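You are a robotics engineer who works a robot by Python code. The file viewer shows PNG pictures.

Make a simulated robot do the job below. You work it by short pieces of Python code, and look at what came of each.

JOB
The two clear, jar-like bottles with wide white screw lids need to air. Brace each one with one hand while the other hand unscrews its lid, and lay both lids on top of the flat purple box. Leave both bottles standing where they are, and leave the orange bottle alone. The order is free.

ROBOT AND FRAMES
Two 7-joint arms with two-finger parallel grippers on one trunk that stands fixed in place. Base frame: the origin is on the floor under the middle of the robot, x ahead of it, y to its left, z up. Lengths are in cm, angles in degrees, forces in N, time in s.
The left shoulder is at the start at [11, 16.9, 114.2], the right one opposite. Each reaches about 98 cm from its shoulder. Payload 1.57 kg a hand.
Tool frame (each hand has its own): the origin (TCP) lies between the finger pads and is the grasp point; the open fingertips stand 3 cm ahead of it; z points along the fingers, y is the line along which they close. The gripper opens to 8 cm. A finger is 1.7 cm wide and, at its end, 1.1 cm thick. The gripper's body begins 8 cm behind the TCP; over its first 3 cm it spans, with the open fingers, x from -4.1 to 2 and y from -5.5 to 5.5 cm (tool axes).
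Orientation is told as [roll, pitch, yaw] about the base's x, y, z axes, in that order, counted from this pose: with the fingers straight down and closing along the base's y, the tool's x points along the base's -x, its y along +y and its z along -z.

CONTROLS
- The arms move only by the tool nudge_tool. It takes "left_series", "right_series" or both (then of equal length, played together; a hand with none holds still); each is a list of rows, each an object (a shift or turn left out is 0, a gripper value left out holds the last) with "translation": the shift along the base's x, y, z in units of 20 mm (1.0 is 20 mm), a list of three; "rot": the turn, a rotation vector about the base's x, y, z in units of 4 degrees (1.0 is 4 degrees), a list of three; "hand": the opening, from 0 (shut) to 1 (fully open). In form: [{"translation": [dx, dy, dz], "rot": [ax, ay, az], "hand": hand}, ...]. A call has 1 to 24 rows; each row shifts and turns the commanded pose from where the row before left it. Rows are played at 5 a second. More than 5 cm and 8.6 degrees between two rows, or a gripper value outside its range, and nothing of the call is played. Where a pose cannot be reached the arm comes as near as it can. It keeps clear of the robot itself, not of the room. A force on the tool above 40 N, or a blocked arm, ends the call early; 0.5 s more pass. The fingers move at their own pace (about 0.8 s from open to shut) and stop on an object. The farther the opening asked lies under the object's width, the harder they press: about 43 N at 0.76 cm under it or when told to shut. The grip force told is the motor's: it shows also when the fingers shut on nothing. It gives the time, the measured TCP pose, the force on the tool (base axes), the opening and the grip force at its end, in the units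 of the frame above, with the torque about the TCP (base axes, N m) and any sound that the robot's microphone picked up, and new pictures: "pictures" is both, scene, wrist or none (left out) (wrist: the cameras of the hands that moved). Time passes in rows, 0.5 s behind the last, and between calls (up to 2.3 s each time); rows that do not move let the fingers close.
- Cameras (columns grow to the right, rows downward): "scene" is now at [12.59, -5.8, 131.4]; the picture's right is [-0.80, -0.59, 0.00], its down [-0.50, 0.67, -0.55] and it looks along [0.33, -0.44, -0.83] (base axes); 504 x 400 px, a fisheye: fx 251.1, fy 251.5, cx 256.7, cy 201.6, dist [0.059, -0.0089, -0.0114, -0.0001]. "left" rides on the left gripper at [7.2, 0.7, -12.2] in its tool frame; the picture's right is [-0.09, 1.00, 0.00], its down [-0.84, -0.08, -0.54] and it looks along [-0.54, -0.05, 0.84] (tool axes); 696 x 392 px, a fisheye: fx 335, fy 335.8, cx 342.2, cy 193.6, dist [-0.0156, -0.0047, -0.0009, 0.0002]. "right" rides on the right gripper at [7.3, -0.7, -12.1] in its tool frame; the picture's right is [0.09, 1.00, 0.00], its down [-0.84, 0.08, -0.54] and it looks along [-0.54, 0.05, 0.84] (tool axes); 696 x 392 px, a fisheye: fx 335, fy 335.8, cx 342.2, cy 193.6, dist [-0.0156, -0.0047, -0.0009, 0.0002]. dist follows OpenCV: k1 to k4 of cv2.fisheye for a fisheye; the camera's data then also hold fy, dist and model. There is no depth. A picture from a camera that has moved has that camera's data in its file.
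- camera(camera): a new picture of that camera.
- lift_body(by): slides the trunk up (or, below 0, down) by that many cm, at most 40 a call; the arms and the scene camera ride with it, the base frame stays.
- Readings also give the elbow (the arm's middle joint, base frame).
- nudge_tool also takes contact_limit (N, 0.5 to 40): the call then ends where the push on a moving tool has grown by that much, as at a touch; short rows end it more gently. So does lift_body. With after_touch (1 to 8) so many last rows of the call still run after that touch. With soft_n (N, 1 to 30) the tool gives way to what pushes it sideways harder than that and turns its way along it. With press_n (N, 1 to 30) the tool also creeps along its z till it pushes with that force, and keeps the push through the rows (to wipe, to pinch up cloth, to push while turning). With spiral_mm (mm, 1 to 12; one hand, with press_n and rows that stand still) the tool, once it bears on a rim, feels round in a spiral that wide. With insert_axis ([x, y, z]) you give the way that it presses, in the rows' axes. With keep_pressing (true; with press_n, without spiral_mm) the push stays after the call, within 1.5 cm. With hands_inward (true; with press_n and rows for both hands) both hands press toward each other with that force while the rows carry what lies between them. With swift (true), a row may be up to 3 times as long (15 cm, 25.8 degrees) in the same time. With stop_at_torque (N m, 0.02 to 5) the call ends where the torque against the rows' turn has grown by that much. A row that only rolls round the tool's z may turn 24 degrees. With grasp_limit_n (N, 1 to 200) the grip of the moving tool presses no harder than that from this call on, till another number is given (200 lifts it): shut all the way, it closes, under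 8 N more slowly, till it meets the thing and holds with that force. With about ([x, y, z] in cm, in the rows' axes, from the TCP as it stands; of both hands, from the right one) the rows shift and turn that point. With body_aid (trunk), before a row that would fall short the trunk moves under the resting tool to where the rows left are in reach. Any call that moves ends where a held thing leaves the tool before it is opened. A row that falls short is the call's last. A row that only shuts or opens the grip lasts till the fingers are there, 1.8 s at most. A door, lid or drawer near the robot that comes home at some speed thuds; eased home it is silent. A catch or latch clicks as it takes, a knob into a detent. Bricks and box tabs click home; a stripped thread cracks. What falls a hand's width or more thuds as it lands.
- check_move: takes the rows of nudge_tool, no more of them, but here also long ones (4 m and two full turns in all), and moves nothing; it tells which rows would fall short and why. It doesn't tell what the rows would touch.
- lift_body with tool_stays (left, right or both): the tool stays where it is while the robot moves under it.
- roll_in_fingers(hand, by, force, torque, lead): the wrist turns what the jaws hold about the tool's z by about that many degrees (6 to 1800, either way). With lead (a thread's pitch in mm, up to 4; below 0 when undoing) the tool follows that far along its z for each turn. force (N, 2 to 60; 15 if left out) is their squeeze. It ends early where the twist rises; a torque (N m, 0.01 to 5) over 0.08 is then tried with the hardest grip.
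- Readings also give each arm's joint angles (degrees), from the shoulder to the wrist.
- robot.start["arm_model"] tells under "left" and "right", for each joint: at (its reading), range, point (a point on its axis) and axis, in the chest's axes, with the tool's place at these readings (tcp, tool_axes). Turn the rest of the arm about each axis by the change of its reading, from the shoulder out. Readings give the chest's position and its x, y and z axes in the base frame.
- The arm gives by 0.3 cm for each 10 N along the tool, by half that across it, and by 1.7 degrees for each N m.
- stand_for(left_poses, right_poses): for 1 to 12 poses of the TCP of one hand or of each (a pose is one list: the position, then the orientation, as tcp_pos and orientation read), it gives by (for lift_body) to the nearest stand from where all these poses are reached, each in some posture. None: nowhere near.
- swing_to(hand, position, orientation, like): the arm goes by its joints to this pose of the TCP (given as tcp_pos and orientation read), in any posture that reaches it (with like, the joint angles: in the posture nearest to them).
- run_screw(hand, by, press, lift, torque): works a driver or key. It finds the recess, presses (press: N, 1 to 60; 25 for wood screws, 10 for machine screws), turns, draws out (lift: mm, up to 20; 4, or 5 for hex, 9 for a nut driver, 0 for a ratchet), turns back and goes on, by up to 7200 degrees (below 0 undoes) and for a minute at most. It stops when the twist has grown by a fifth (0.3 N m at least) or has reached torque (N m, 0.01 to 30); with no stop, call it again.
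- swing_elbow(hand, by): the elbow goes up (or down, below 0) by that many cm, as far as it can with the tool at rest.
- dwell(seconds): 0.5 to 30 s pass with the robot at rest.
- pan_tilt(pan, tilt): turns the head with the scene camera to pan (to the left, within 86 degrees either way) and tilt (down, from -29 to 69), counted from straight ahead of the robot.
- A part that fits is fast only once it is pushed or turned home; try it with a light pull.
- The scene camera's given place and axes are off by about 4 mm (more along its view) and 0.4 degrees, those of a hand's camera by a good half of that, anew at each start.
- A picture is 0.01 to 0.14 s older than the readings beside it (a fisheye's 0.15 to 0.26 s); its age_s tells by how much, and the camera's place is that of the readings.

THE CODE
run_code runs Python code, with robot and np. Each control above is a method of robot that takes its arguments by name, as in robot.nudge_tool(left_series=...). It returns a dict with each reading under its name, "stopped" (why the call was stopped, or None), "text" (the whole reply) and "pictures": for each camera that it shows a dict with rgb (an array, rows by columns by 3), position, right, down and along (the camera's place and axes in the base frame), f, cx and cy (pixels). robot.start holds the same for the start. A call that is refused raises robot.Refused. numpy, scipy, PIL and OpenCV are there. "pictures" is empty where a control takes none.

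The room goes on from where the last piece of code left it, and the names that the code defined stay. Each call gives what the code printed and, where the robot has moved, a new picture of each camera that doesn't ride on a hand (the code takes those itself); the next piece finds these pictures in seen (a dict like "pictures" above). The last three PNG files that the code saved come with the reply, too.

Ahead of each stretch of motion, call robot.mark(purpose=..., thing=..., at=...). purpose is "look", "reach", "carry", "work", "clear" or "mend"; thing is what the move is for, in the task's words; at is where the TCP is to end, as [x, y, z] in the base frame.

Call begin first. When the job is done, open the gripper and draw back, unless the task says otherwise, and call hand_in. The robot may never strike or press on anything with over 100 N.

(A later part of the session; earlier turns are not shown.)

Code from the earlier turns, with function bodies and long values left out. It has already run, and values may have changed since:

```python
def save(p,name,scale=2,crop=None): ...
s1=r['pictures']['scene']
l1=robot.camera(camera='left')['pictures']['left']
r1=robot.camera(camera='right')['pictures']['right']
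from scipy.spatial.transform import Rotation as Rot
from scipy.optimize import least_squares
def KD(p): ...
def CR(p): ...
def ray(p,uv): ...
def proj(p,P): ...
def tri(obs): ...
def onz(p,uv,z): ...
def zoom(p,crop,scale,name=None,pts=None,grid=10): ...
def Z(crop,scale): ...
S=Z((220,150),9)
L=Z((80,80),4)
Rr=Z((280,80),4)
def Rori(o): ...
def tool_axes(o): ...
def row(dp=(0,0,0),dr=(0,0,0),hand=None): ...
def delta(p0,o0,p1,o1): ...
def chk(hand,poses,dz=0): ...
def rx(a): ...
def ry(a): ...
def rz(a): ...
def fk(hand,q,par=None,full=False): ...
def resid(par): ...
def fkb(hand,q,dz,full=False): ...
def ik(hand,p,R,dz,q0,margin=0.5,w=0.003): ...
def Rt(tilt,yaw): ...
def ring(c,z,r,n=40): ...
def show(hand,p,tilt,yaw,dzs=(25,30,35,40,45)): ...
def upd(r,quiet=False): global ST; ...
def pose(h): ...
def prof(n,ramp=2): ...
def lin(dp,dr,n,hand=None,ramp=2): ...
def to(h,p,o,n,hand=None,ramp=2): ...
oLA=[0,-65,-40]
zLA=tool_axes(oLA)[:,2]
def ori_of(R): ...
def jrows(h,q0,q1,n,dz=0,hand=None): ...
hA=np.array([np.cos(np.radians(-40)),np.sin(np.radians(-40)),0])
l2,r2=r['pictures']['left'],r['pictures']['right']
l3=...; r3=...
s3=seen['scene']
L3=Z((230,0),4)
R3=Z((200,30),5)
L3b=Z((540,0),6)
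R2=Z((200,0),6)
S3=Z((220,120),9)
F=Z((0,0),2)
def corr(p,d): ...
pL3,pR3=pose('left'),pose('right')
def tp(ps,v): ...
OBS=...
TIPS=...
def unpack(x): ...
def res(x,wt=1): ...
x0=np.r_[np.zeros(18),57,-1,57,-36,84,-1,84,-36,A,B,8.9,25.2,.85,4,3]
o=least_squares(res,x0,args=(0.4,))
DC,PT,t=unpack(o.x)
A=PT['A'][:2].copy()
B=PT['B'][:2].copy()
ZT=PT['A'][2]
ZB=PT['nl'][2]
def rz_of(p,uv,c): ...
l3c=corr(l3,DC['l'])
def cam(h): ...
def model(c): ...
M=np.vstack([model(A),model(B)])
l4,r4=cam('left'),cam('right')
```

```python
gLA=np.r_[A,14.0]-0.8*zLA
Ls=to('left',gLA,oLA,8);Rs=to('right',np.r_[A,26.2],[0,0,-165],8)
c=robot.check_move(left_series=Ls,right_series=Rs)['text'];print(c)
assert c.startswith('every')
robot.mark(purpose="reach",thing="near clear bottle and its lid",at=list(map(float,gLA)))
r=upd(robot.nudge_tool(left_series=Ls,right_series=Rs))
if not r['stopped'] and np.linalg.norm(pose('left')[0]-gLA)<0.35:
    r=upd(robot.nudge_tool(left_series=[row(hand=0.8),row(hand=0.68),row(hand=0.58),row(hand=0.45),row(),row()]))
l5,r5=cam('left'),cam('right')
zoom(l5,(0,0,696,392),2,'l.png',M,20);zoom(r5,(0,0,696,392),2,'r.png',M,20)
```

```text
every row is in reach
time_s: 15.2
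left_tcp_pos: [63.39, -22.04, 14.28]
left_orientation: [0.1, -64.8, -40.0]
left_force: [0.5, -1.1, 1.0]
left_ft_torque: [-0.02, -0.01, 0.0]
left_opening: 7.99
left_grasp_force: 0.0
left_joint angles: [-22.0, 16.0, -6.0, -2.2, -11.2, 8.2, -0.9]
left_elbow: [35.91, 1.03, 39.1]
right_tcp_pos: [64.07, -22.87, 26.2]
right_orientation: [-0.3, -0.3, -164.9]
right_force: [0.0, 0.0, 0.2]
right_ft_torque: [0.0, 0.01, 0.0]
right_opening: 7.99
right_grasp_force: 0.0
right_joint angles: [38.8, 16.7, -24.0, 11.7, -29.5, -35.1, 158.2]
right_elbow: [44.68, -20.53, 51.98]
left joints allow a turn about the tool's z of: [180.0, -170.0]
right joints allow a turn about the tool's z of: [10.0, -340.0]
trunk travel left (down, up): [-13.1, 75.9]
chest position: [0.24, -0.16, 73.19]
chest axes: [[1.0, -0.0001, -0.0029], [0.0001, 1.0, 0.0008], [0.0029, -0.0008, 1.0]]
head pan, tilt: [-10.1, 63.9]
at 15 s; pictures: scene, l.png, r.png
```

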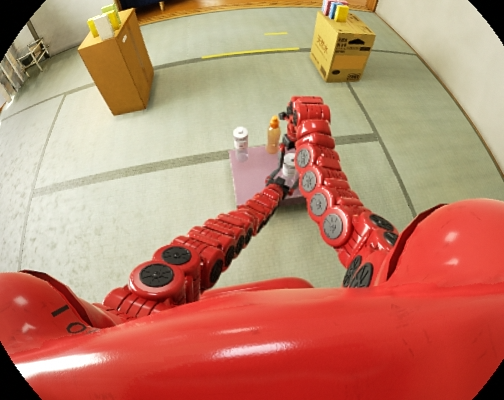

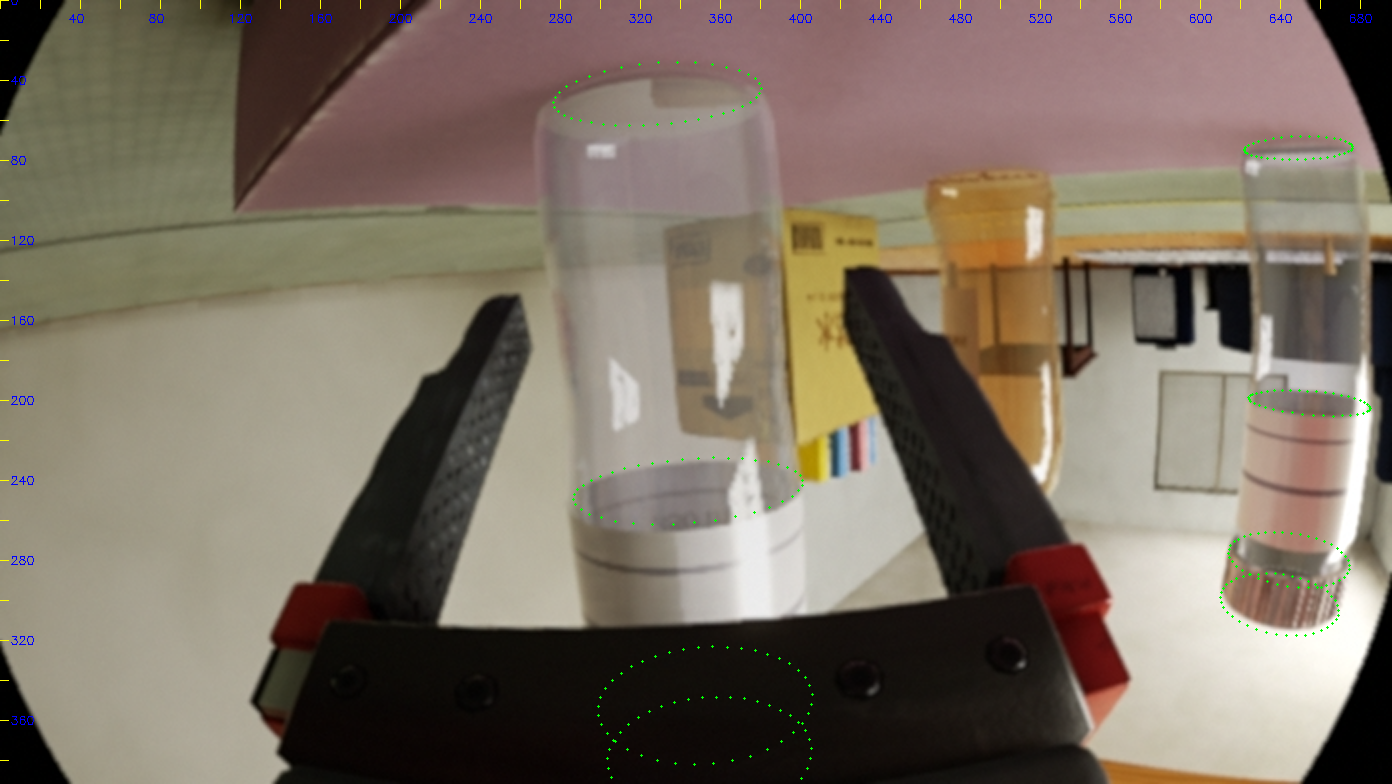

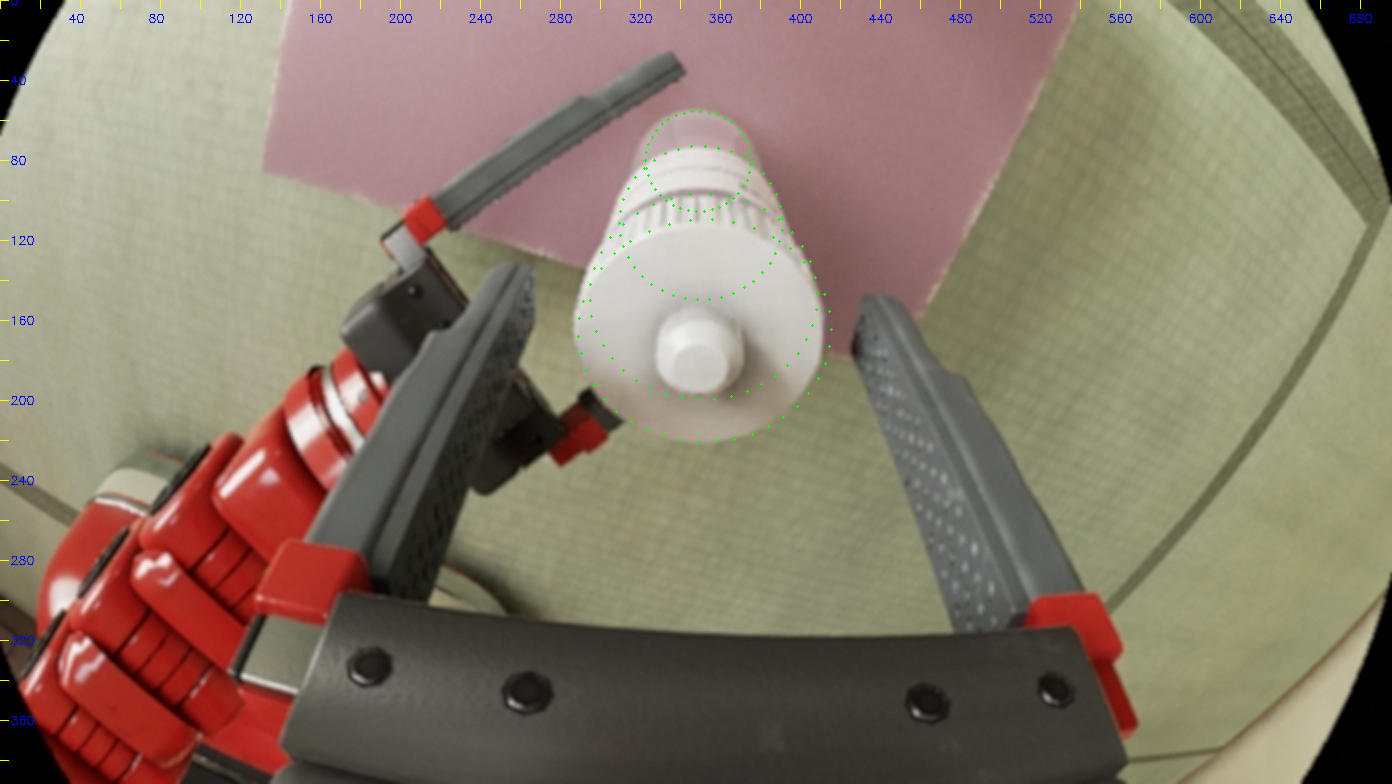

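```python
robot.mark(purpose="work",thing="brace near clear bottle and grip its lid",at=[63.2,-22.25,14.3])
r=upd(robot.nudge_tool(left_series=[row([-0.17,-0.21,0],hand=0.85),row(hand=0.72),row(hand=0.6),row(hand=0.4),row(),row()]))
l5,r5=cam('left'),cam('right')
zoom(l5,(0,0,696,392),2,'l.png',M,20);zoom(r5,(200,30,500,260),4,'r.png',np.vstack([M,ring(pose('right')[0],ZT,0.1)]),20)
```

```text
time_s: 17.4
left_tcp_pos: [63.26, -22.35, 14.18]
left_orientation: [0.6, -65.0, -40.6]
left_force: [-0.2, 0.0, 0.1]
left_mean force: [-0.22, 0.18, 0.19]
left_ft_torque: [0.04, 0.0, 0.03]
left_opening: 5.3
left_grasp_force: 42.1
left_joint angles: [-26.4, 16.2, -4.1, -2.3, -10.1, 8.4, 0.8]
left_elbow: [35.81, 0.3, 39.38]
right_tcp_pos: [64.08, -22.87, 26.2]
right_orientation: [-0.3, -0.3, -164.9]
right_force: [-0.5, -0.3, 0.1]
right_mean force: [-0.08, -0.01, -0.1]
right_ft_torque: [0.01, 0.03, -0.01]
right_opening: 7.99
right_grasp_force: 0.1
right_joint angles: [38.8, 16.7, -24.0, 11.7, -29.5, -35.1, 158.2]
right_elbow: [44.68, -20.53, 51.98]
left joints allow a turn about the tool's z of: [180.0, -170.0]
trunk travel left (down, up): [-13.1, 75.9]
chest position: [0.25, -0.16, 73.19]
chest axes: [[1.0, 0.0, -0.0029], [0.0, 1.0, 0.0009], [0.0029, -0.0009, 1.0]]
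head pan, tilt: [-10.1, 63.9]
at 17 s; pictures: scene, l.png, r.png
```

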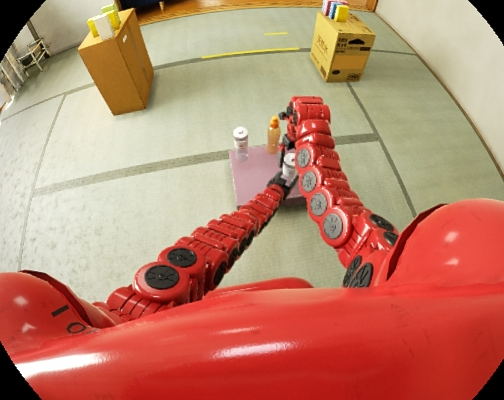

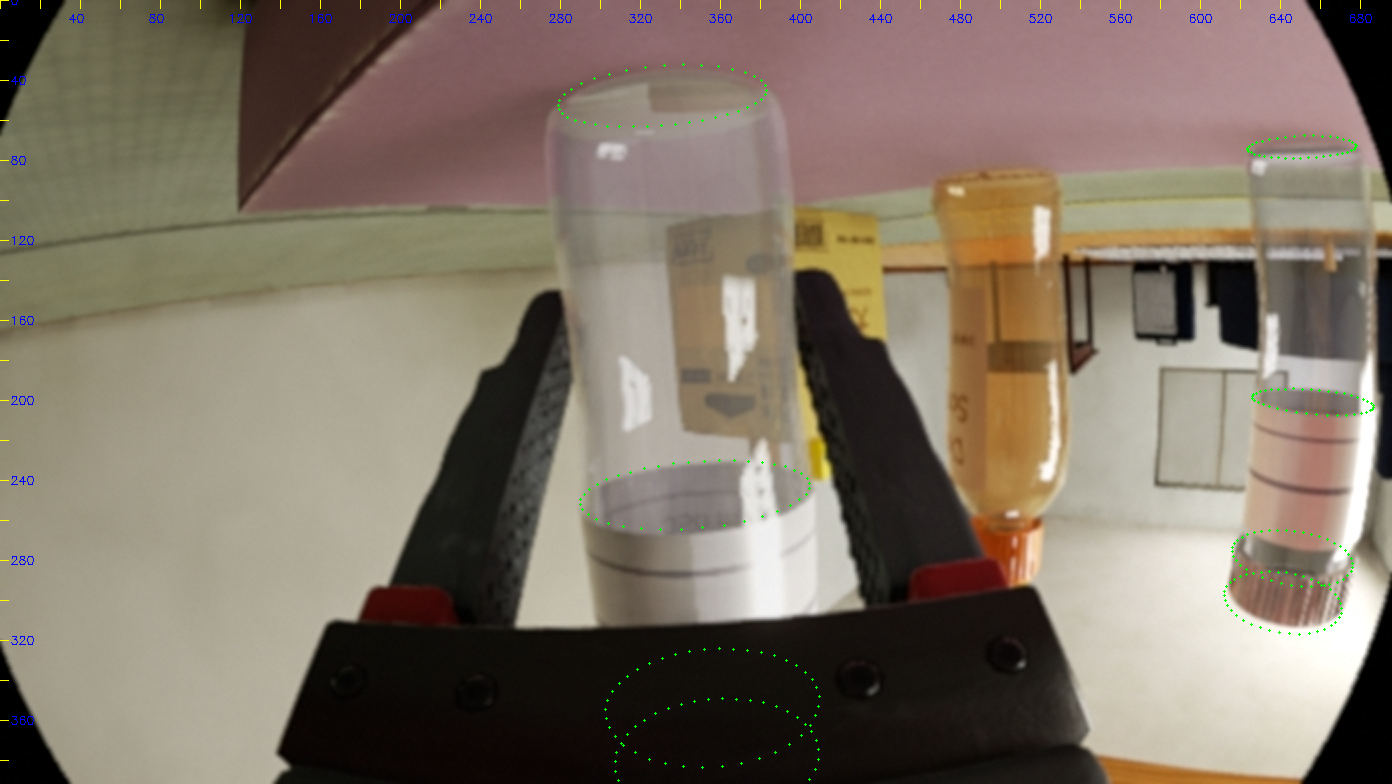

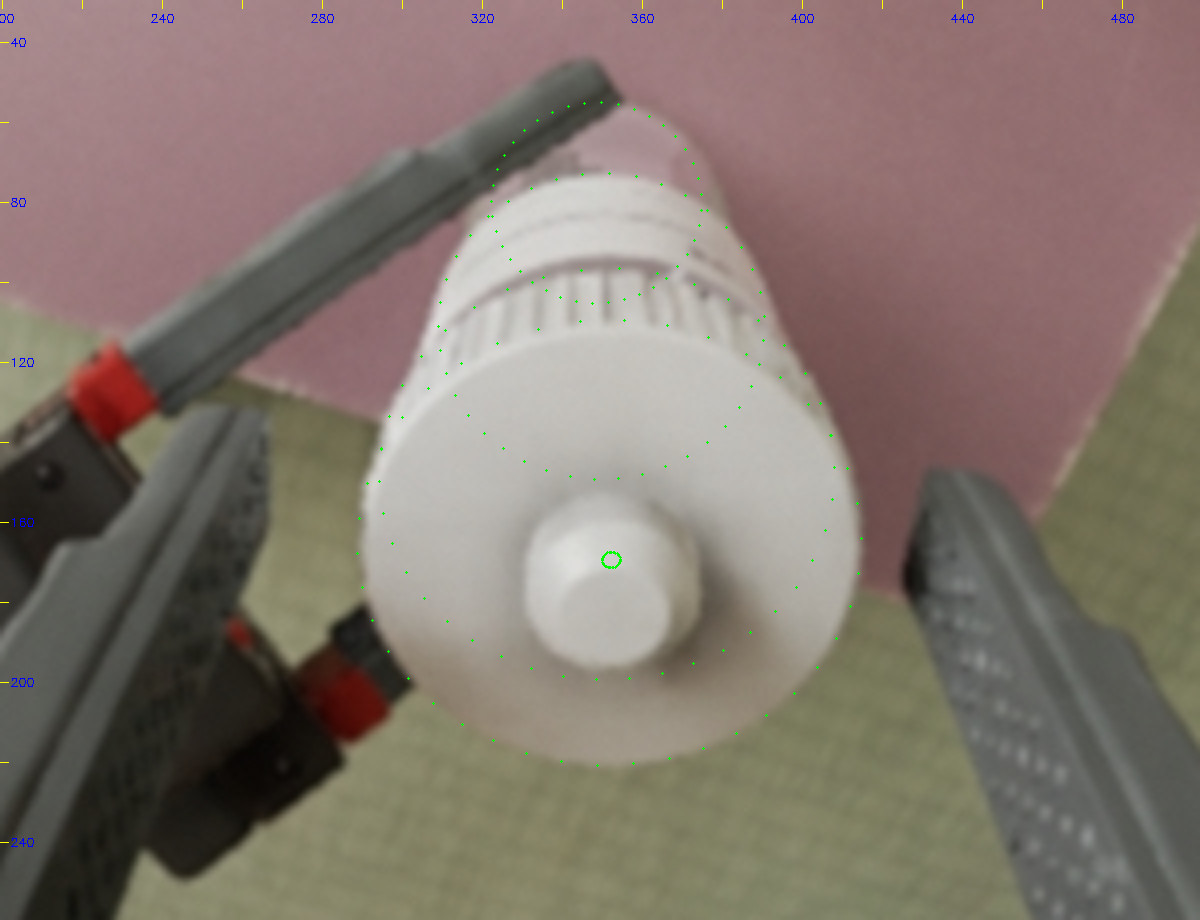

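```python
def brief(r):
    upd(r,True)
    ks=[k for k in r if k not in('text','pictures','chest axes','head pan, tilt','left_elbow','right_elbow','trunk travel left (down, up)','chest position')]
    print('; '.join(f'{k}={r[k]}' for k in ks if not k.startswith(('left','right'))))
    for h in('left','right'): print('  ',h,'; '.join(f'{k[len(h)+1:]}={r[k]}' for k in ks if k.startswith(h)))
    return r
robot.mark(purpose="work",thing="unscrew lid of near clear bottle",at=[64.07,-22.87,26.5])
r=brief(robot.nudge_tool(right_series=[row(hand=0.8),row(hand=0.65),row(hand=0.45),row(),row()]))
if not r['stopped'] and 5.3<r['right_opening']<6.2 and np.linalg.norm(r['right_force'])<12:
    r=brief(robot.nudge_tool(right_series=lin([0,0,0.03],[0,0,40],7)))
l6,r6=cam('left'),cam('right')
zoom(l6,(0,0,696,392),2,'l.png',M,20);zoom(r6,(0,0,696,392),2,'r.png',M,20)
```

```text
stopped=None; time_s=19.4
   left tcp_pos=[63.27, -22.26, 14.11]; orientation=[-0.1, -65.1, -39.9]; force=[0.7, 1.8, 0.3]; mean force=[-0.14, 0.9, 0.11]; ft_torque=[-0.14, -0.03, 0.02]; opening=5.3; grasp_force=41.4; joint angles=[-25.9, 16.3, -4.3, -2.6, -10.1, 8.6, 0.7]
   right tcp_pos=[64.12, -22.77, 26.12]; orientation=[0.0, 0.0, -165.0]; force=[-0.6, -2.6, 2.0]; mean force=[0.1, -0.88, 0.47]; ft_torque=[-0.06, -0.01, 0.01]; opening=5.6; grasp_force=43.0; joint angles=[38.7, 16.4, -24.2, 12.0, -30.6, -35.2, 157.7]; joints allow a turn about the tool's z of=[10.0, -340.0]
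stopped=None; time_s=21.2
   left tcp_pos=[63.23, -22.31, 14.1]; orientation=[0.4, -65.1, -40.3]; force=[-2.9, 2.4, 0.0]; ft_torque=[-0.04, -0.1, 0.08]; opening=5.3; grasp_force=41.4; joint angles=[-28.4, 16.0, -3.2, -2.0, -10.0, 8.3, 2.1]
   right tcp_pos=[63.99, -22.9, 26.35]; orientation=[0.0, 0.1, -125.3]; force=[1.9, -0.6, 3.3]; ft_torque=[0.02, -0.03, -0.08]; opening=5.6; grasp_force=42.3; joint angles=[53.0, 18.9, -30.9, 5.9, -29.1, -31.7, 126.5]; joints allow a turn about the tool's z of=[50.0, -300.0]
at 21 s; pictures: scene, l.png, r.png
```

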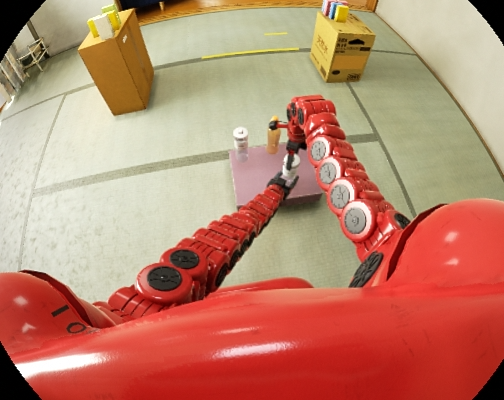

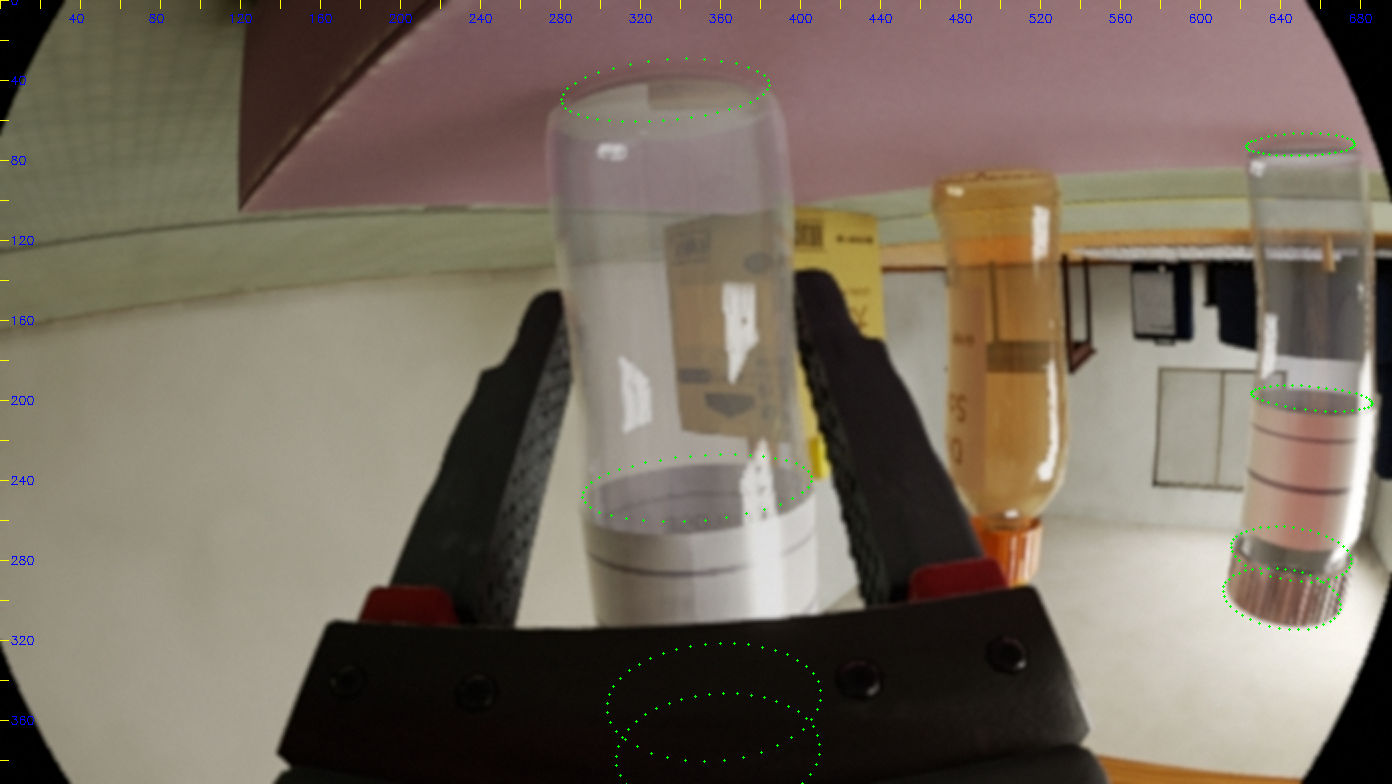

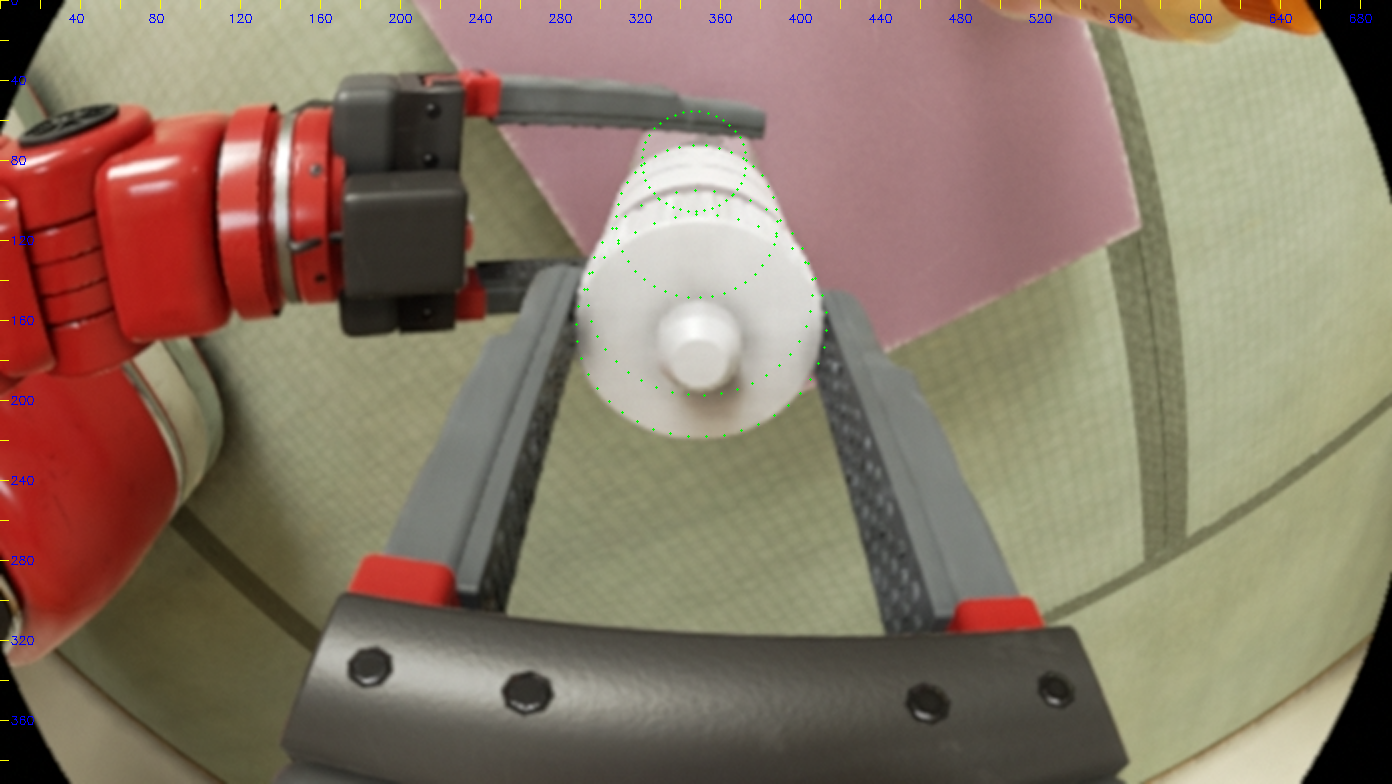

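```python
Rs=lin([0,0,0.2],[0,0,145],11)
print(robot.check_move(right_series=Rs+Rs)['text'])
r=brief(robot.nudge_tool(right_series=Rs))
r7=cam('right')
if not r['stopped'] and np.linalg.norm(r['right_force'])<12:
    dzz=float(np.clip(0.15+0.03*(r['right_force'][2]+1),0,0.35))
    r=brief(robot.nudge_tool(right_series=lin([0,0,dzz],[0,0,140],11)));print(dzz)
l8,r8=cam('left'),cam('right')
zoom(l8,(0,0,696,392),2,'l.png',M,20);zoom(r7,(200,30,500,260),4,'r0.png');zoom(r8,(200,30,500,260),4,'r.png')
```

```text
every row is in reach
stopped=None; time_s=24.4
   left tcp_pos=[63.22, -22.3, 14.09]; orientation=[0.8, -65.1, -40.7]; force=[-2.0, 0.2, 0.2]; ft_torque=[0.07, -0.17, 0.03]; opening=5.3; grasp_force=41.5; joint angles=[-28.4, 15.9, -3.2, -1.8, -9.9, 8.2, 1.9]
   right tcp_pos=[63.88, -22.95, 26.38]; orientation=[-0.3, -0.2, 20.0]; force=[1.6, -0.4, 3.7]; ft_torque=[-0.1, -0.08, -0.03]; opening=5.6; grasp_force=42.8; joint angles=[53.7, 27.8, -31.3, -3.5, -6.3, -24.3, -9.5]; joints allow a turn about the tool's z of=[200.0, -160.0]
stopped=None; time_s=27.0
   left tcp_pos=[63.29, -22.31, 14.11]; orientation=[0.4, -65.0, -40.4]; force=[-0.9, -0.6, -0.7]; ft_torque=[0.0, -0.03, 0.03]; opening=5.3; grasp_force=41.6; joint angles=[-28.2, 16.1, -3.3, -2.2, -10.2, 8.4, 2.2]
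   right tcp_pos=[63.98, -23.07, 26.82]; orientation=[-0.3, -0.2, 160.0]; force=[0.7, 0.7, -0.1]; ft_torque=[0.01, -0.01, 0.0]; opening=5.6; grasp_force=43.1; joint angles=[53.2, 28.0, -30.8, -3.4, -5.2, -24.5, -150.2]; joints allow a turn about the tool's z of=[340.0, -20.0]
0.291
at 27 s; pictures: scene, l.png, r0.png, r.png
```

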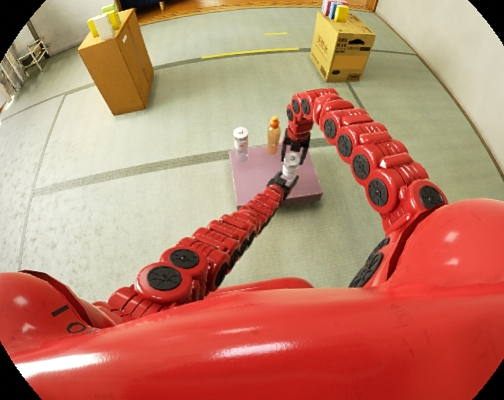

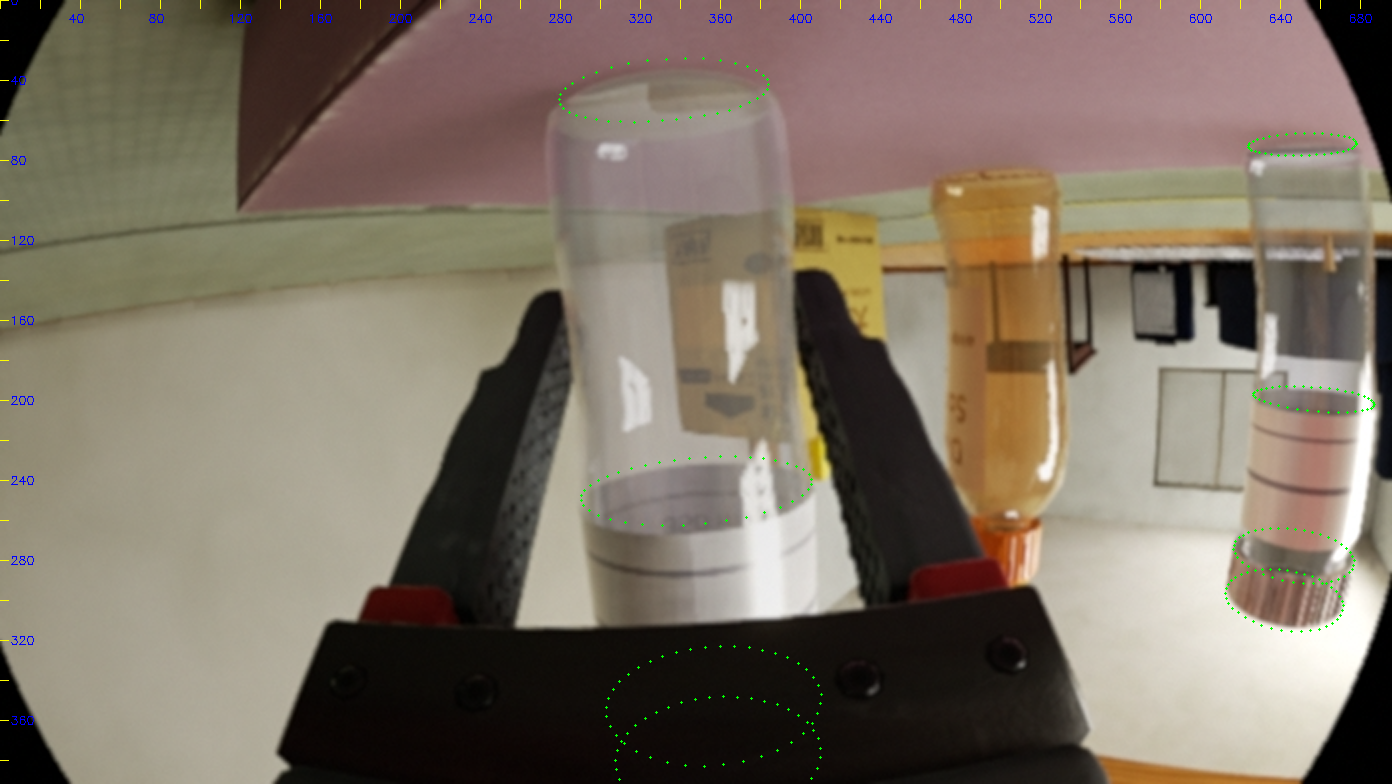

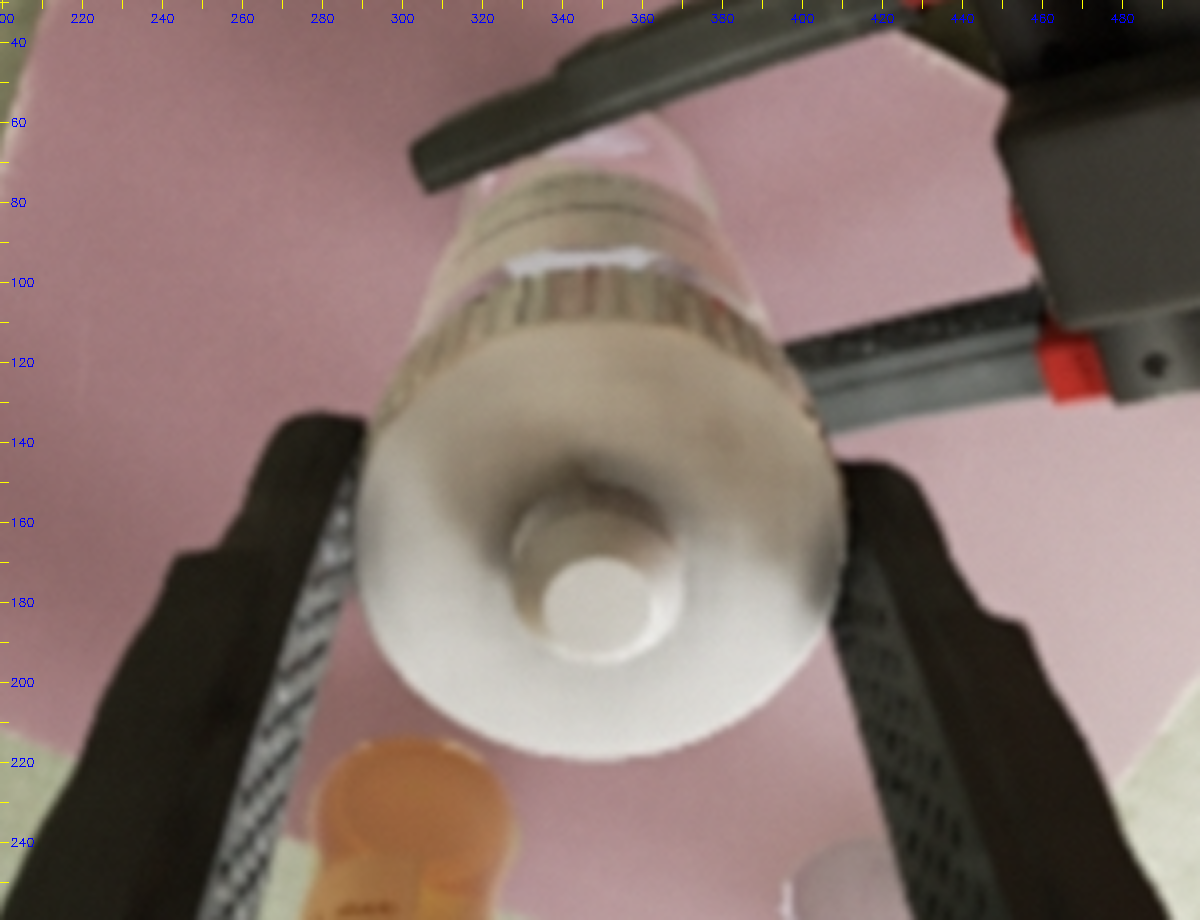

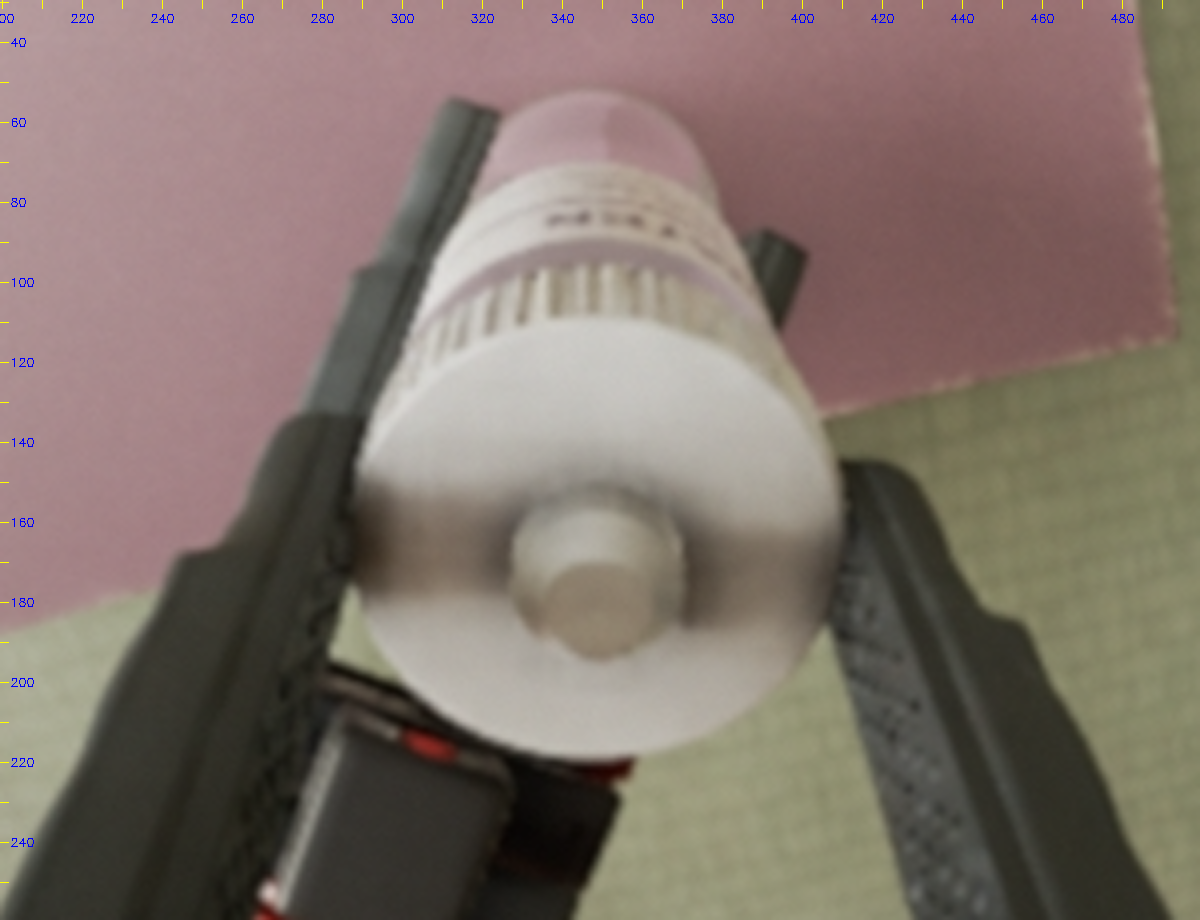

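```python
robot.mark(purpose="carry",thing="lid of near clear bottle",at=[64.0,-23.0,29.8])
Rs=[row([0,0,z]) for z in (0.15,0.2,0.25,0.4,0.5,0.5,0.5,0.5)]
print(robot.check_move(right_series=Rs)['text'])
r=brief(robot.nudge_tool(right_series=Rs,contact_limit=5))
l9,r9=cam('left'),cam('right')
zoom(l9,(0,0,696,392),2,'l.png',M,20);zoom(r9,(200,30,500,260),4,'r.png')
```

```text
every row is in reach
stopped=None; time_s=29.0
   left tcp_pos=[63.28, -22.31, 14.1]; orientation=[0.4, -65.0, -40.2]; force=[0.6, -0.1, -0.5]; ft_torque=[0.01, -0.05, -0.04]; opening=5.3; grasp_force=42.1; joint angles=[-28.2, 16.1, -3.3, -2.2, -10.2, 8.4, 2.3]
   right tcp_pos=[64.03, -22.87, 29.7]; orientation=[-0.3, -0.2, 159.9]; force=[-0.5, -0.1, 0.2]; ft_torque=[-0.02, -0.02, 0.0]; opening=5.6; grasp_force=42.5; joint angles=[57.0, 28.9, -33.6, -2.7, -2.8, -25.9, -149.2]; joints allow a turn about the tool's z of=[340.0, -20.0]
at 29 s; pictures: scene, l.png, r.png
```

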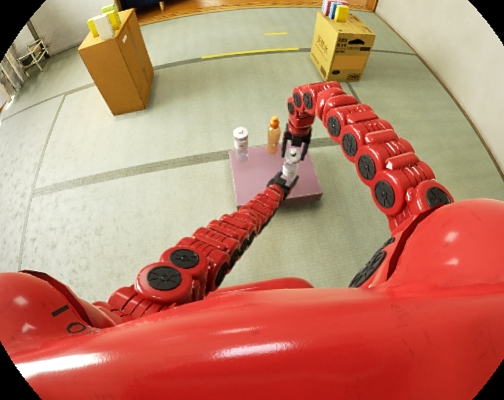

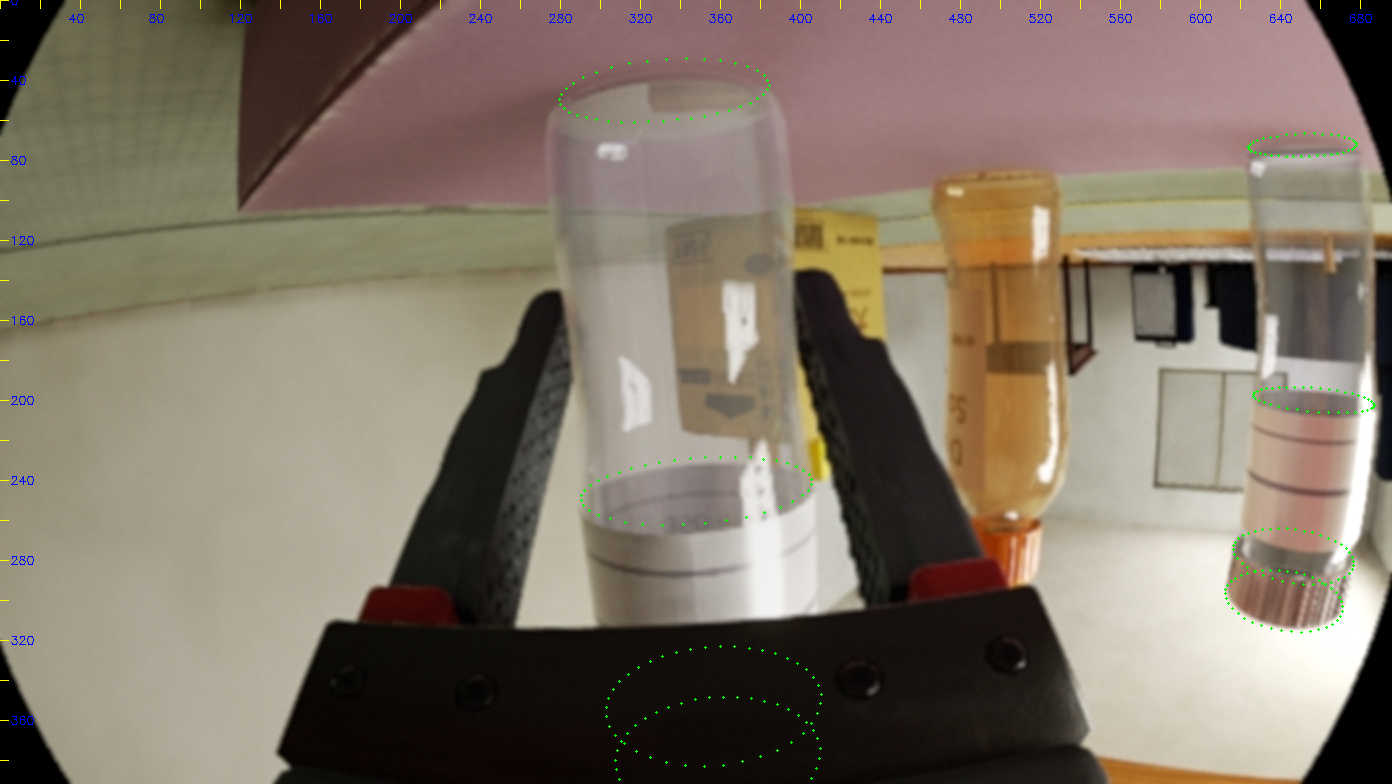

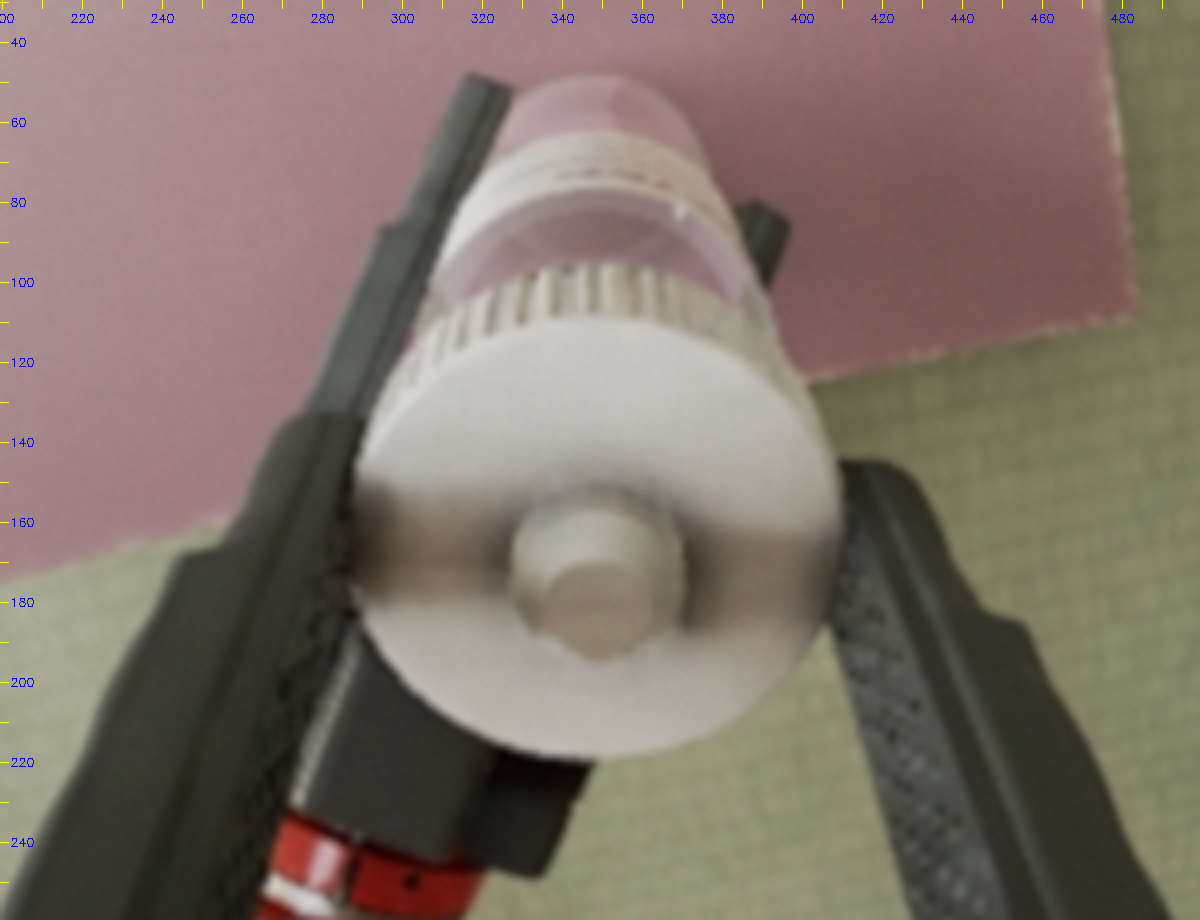

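```python
oLB=[0,-66,-26];zLB=tool_axes(oLB)[:,2];hB=np.array([np.cos(np.radians(-26)),np.sin(np.radians(-26)),0])
gLB=np.r_[B,14.0]-0.9*zLB
show('left',gLB,66,-26,(39,40,41,42,43))
show('right',[64,-32.2,11.3],0,90,(39,41,43))
def gRB(tilt,yaw,zc=24.2,s=2.2): return np.r_[B,zc]-s*Rt(tilt,yaw)[:,2]
for dz in (41,42,43):
  for tilt in (35,40,45):
    print(dz,tilt,np.array([ik('right',gRB(tilt,y),Rt(tilt,y),dz,[-8,30,0,-3,0,-15,0])[1] for y in (-50,-45,-40,-35,-30,10,45,50,55,60,65)]))
O=tri([(corr(l3,DC['l']),L3(965,545)),(corr(r1,DC['r']),Rr(447,862))]);print('orange neck',O)
```

```text
left [79.03 -6.27 14.37] 66 -26
   39   [ -17   19    1   -2  146   -6 -151] e=0.5  [-16  19   0  -2 -32   6  26] e=0.5
   40   [ -18   17    1    1  129   -4 -133] e=0.1  [-12  21  -2  -4 -25   7  18] e=0.0
   41   [ -14   16    0    4   97   -3 -103] e=0.1  [ -9  23  -4  -7 -18   9  10] e=0.0
   42   [-11  15  -2   6  68  -3 -76] e=0.0  [ -8  24  -4  -9 -16  10   7] e=0.0
   43   [ -8  15  -4   7  48  -4 -57] e=0.0  [ -9  26  -4 -11 -14  11   7] e=0.0
right [64, -32.2, 11.3] 0 90
   39   [  33   21  -11    4  -10  -26 -102] e=0.0  [  31   25   -9   -4   -5  -21 -100] e=0.0
   41   [  21   18   -3    9   -4  -31 -106] e=0.0  [ 35  27 -13  -6  -4 -20 -98] e=0.0
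   43   [  17   18   -1   11   -1  -33 -106] e=0.0  [ 38  29 -15  -7  -2 -20 -97] e=0.0
41 35 [2.11 0.98 0.01 0.   0.   0.01 0.01 0.   0.   0.55 1.67]
41 40 [1.89 0.61 0.   0.   0.03 0.01 0.02 0.01 0.   0.13 1.4 ]
41 45 [1.83 0.41 0.   0.01 0.01 0.2  0.01 0.01 0.   0.01 1.28]
42 35 [1.91 0.77 0.   0.   0.   0.   0.   0.   0.   0.35 1.47]
42 40 [1.67 0.38 0.   0.   0.02 0.01 0.02 0.01 0.   0.01 1.17]
42 45 [1.58 0.16 0.   0.   0.03 0.11 0.   0.   0.   0.01 1.03]
43 35 [1.73 0.58 0.   0.   0.01 0.   0.   0.   0.   0.16 1.28]
43 40 [1.46 0.17 0.   0.01 0.   0.   0.01 0.   0.   0.01 0.96]
43 45 [1.35 0.01 0.   0.   0.01 0.58 0.03 0.   0.   0.   0.8 ]
orange neck (array([ 82.12, -20.39,  23.72]), array([ 0.13,  0.08, -0.18, -0.16]))
at 29 s; pictures: none, as the robot has not moved
```

```python
def blend(n,segs,hands=None):
    # segs: (start_row, n_rows, dp, dr); overlapping segments add up
    DP=np.zeros((n,3));DR=np.zeros((n,3))
    for s,m,dp,dr in segs:
        w=prof(m)
        DP[s:s+m]+=np.outer(w,dp);DR[s:s+m]+=np.outer(w,dr)
    return [row(DP[i],DR[i],(hands or {}).get(i)) for i in range(n)]
def trace(h,rows): return pose(h)[0]+2*np.cumsum([r['translation'] for r in rows],0)
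DROP=9.5
pLB=gLB-7*hB+[0,0,0.6]
p0,o0=pose('left');back=-8*hA+[0,0,2.5]
dp,dr=delta(p0,o0,pLB+[0,0,DROP],oLB)
Ls=blend(18,[(3,6,back,[0,0,0]),(8,10,dp-back,dr)],{0:0.75,1:1.0})
spotA=np.array([64.0,-32.2])
dp,dr=delta(*pose('right'),np.r_[spotA,29.3],[0,0,90])
Rs=blend(18,[(0,12,dp,dr)])
print(trace('left',Ls))
c=robot.check_move(left_series=Ls+[row(),row(gLB-pLB),row()],right_series=Rs+[row(),row([0,0,11.3-29.3+DROP]),row([0,0,19])])['text'];print(c)
assert c.startswith('every')
robot.mark(purpose="carry",thing="lid of near clear bottle to the purple box",at=[64.0,-32.2,11.3])
r=brief(robot.nudge_tool(left_series=Ls,right_series=Rs))
l10,r10=cam('left'),cam('right')
M2=np.vstack([M,ring(spotA,ZB,2.9)])
zoom(l10,(0,0,696,392),2,'l.png',M,20);zoom(r10,(0,0,696,392),2,'r.png',M2,20)
```

```text
[[ 63.28 -22.31  14.1 ]
 [ 63.28 -22.31  14.1 ]
 [ 63.28 -22.31  14.1 ]
 [ 62.77 -21.88  14.31]
 [ 61.75 -21.02  14.72]
 [ 60.22 -19.74  15.35]
 [ 58.68 -18.45  15.97]
 [ 57.66 -17.6   16.39]
 [ 57.8  -16.59  16.93]
 [ 59.1  -15.42  17.58]
 [ 61.05 -13.68  18.57]
 [ 63.   -11.93  19.55]
 [ 64.95 -10.18  20.53]
 [ 66.89  -8.44  21.52]
 [ 68.84  -6.69  22.5 ]
 [ 70.79  -4.95  23.48]
 [ 72.09  -3.78  24.14]
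 [ 72.74  -3.2   24.47]]
every row is in reach
stopped=None; time_s=34.2
   left tcp_pos=[72.65, -3.5, 24.82]; orientation=[-0.1, -65.7, -25.8]; force=[-0.4, -0.3, -0.2]; ft_torque=[0.01, -0.01, -0.02]; opening=7.98; grasp_force=0.0; joint angles=[90.5, -1.8, -33.2, -3.8, -35.2, -2.6, -69.8]; joints allow a turn about the tool's z of=[160.0, -320.0]
   right tcp_pos=[64.09, -32.28, 29.37]; orientation=[0.5, 0.5, 90.0]; force=[-0.5, 0.7, -0.1]; ft_torque=[0.0, 0.03, 0.01]; opening=5.6; grasp_force=42.4; joint angles=[57.9, 28.7, -28.1, -2.3, -3.8, -26.2, -91.1]; joints allow a turn about the tool's z of=[280.0, -80.0]
at 34 s; pictures: scene, l.png, r.png
```

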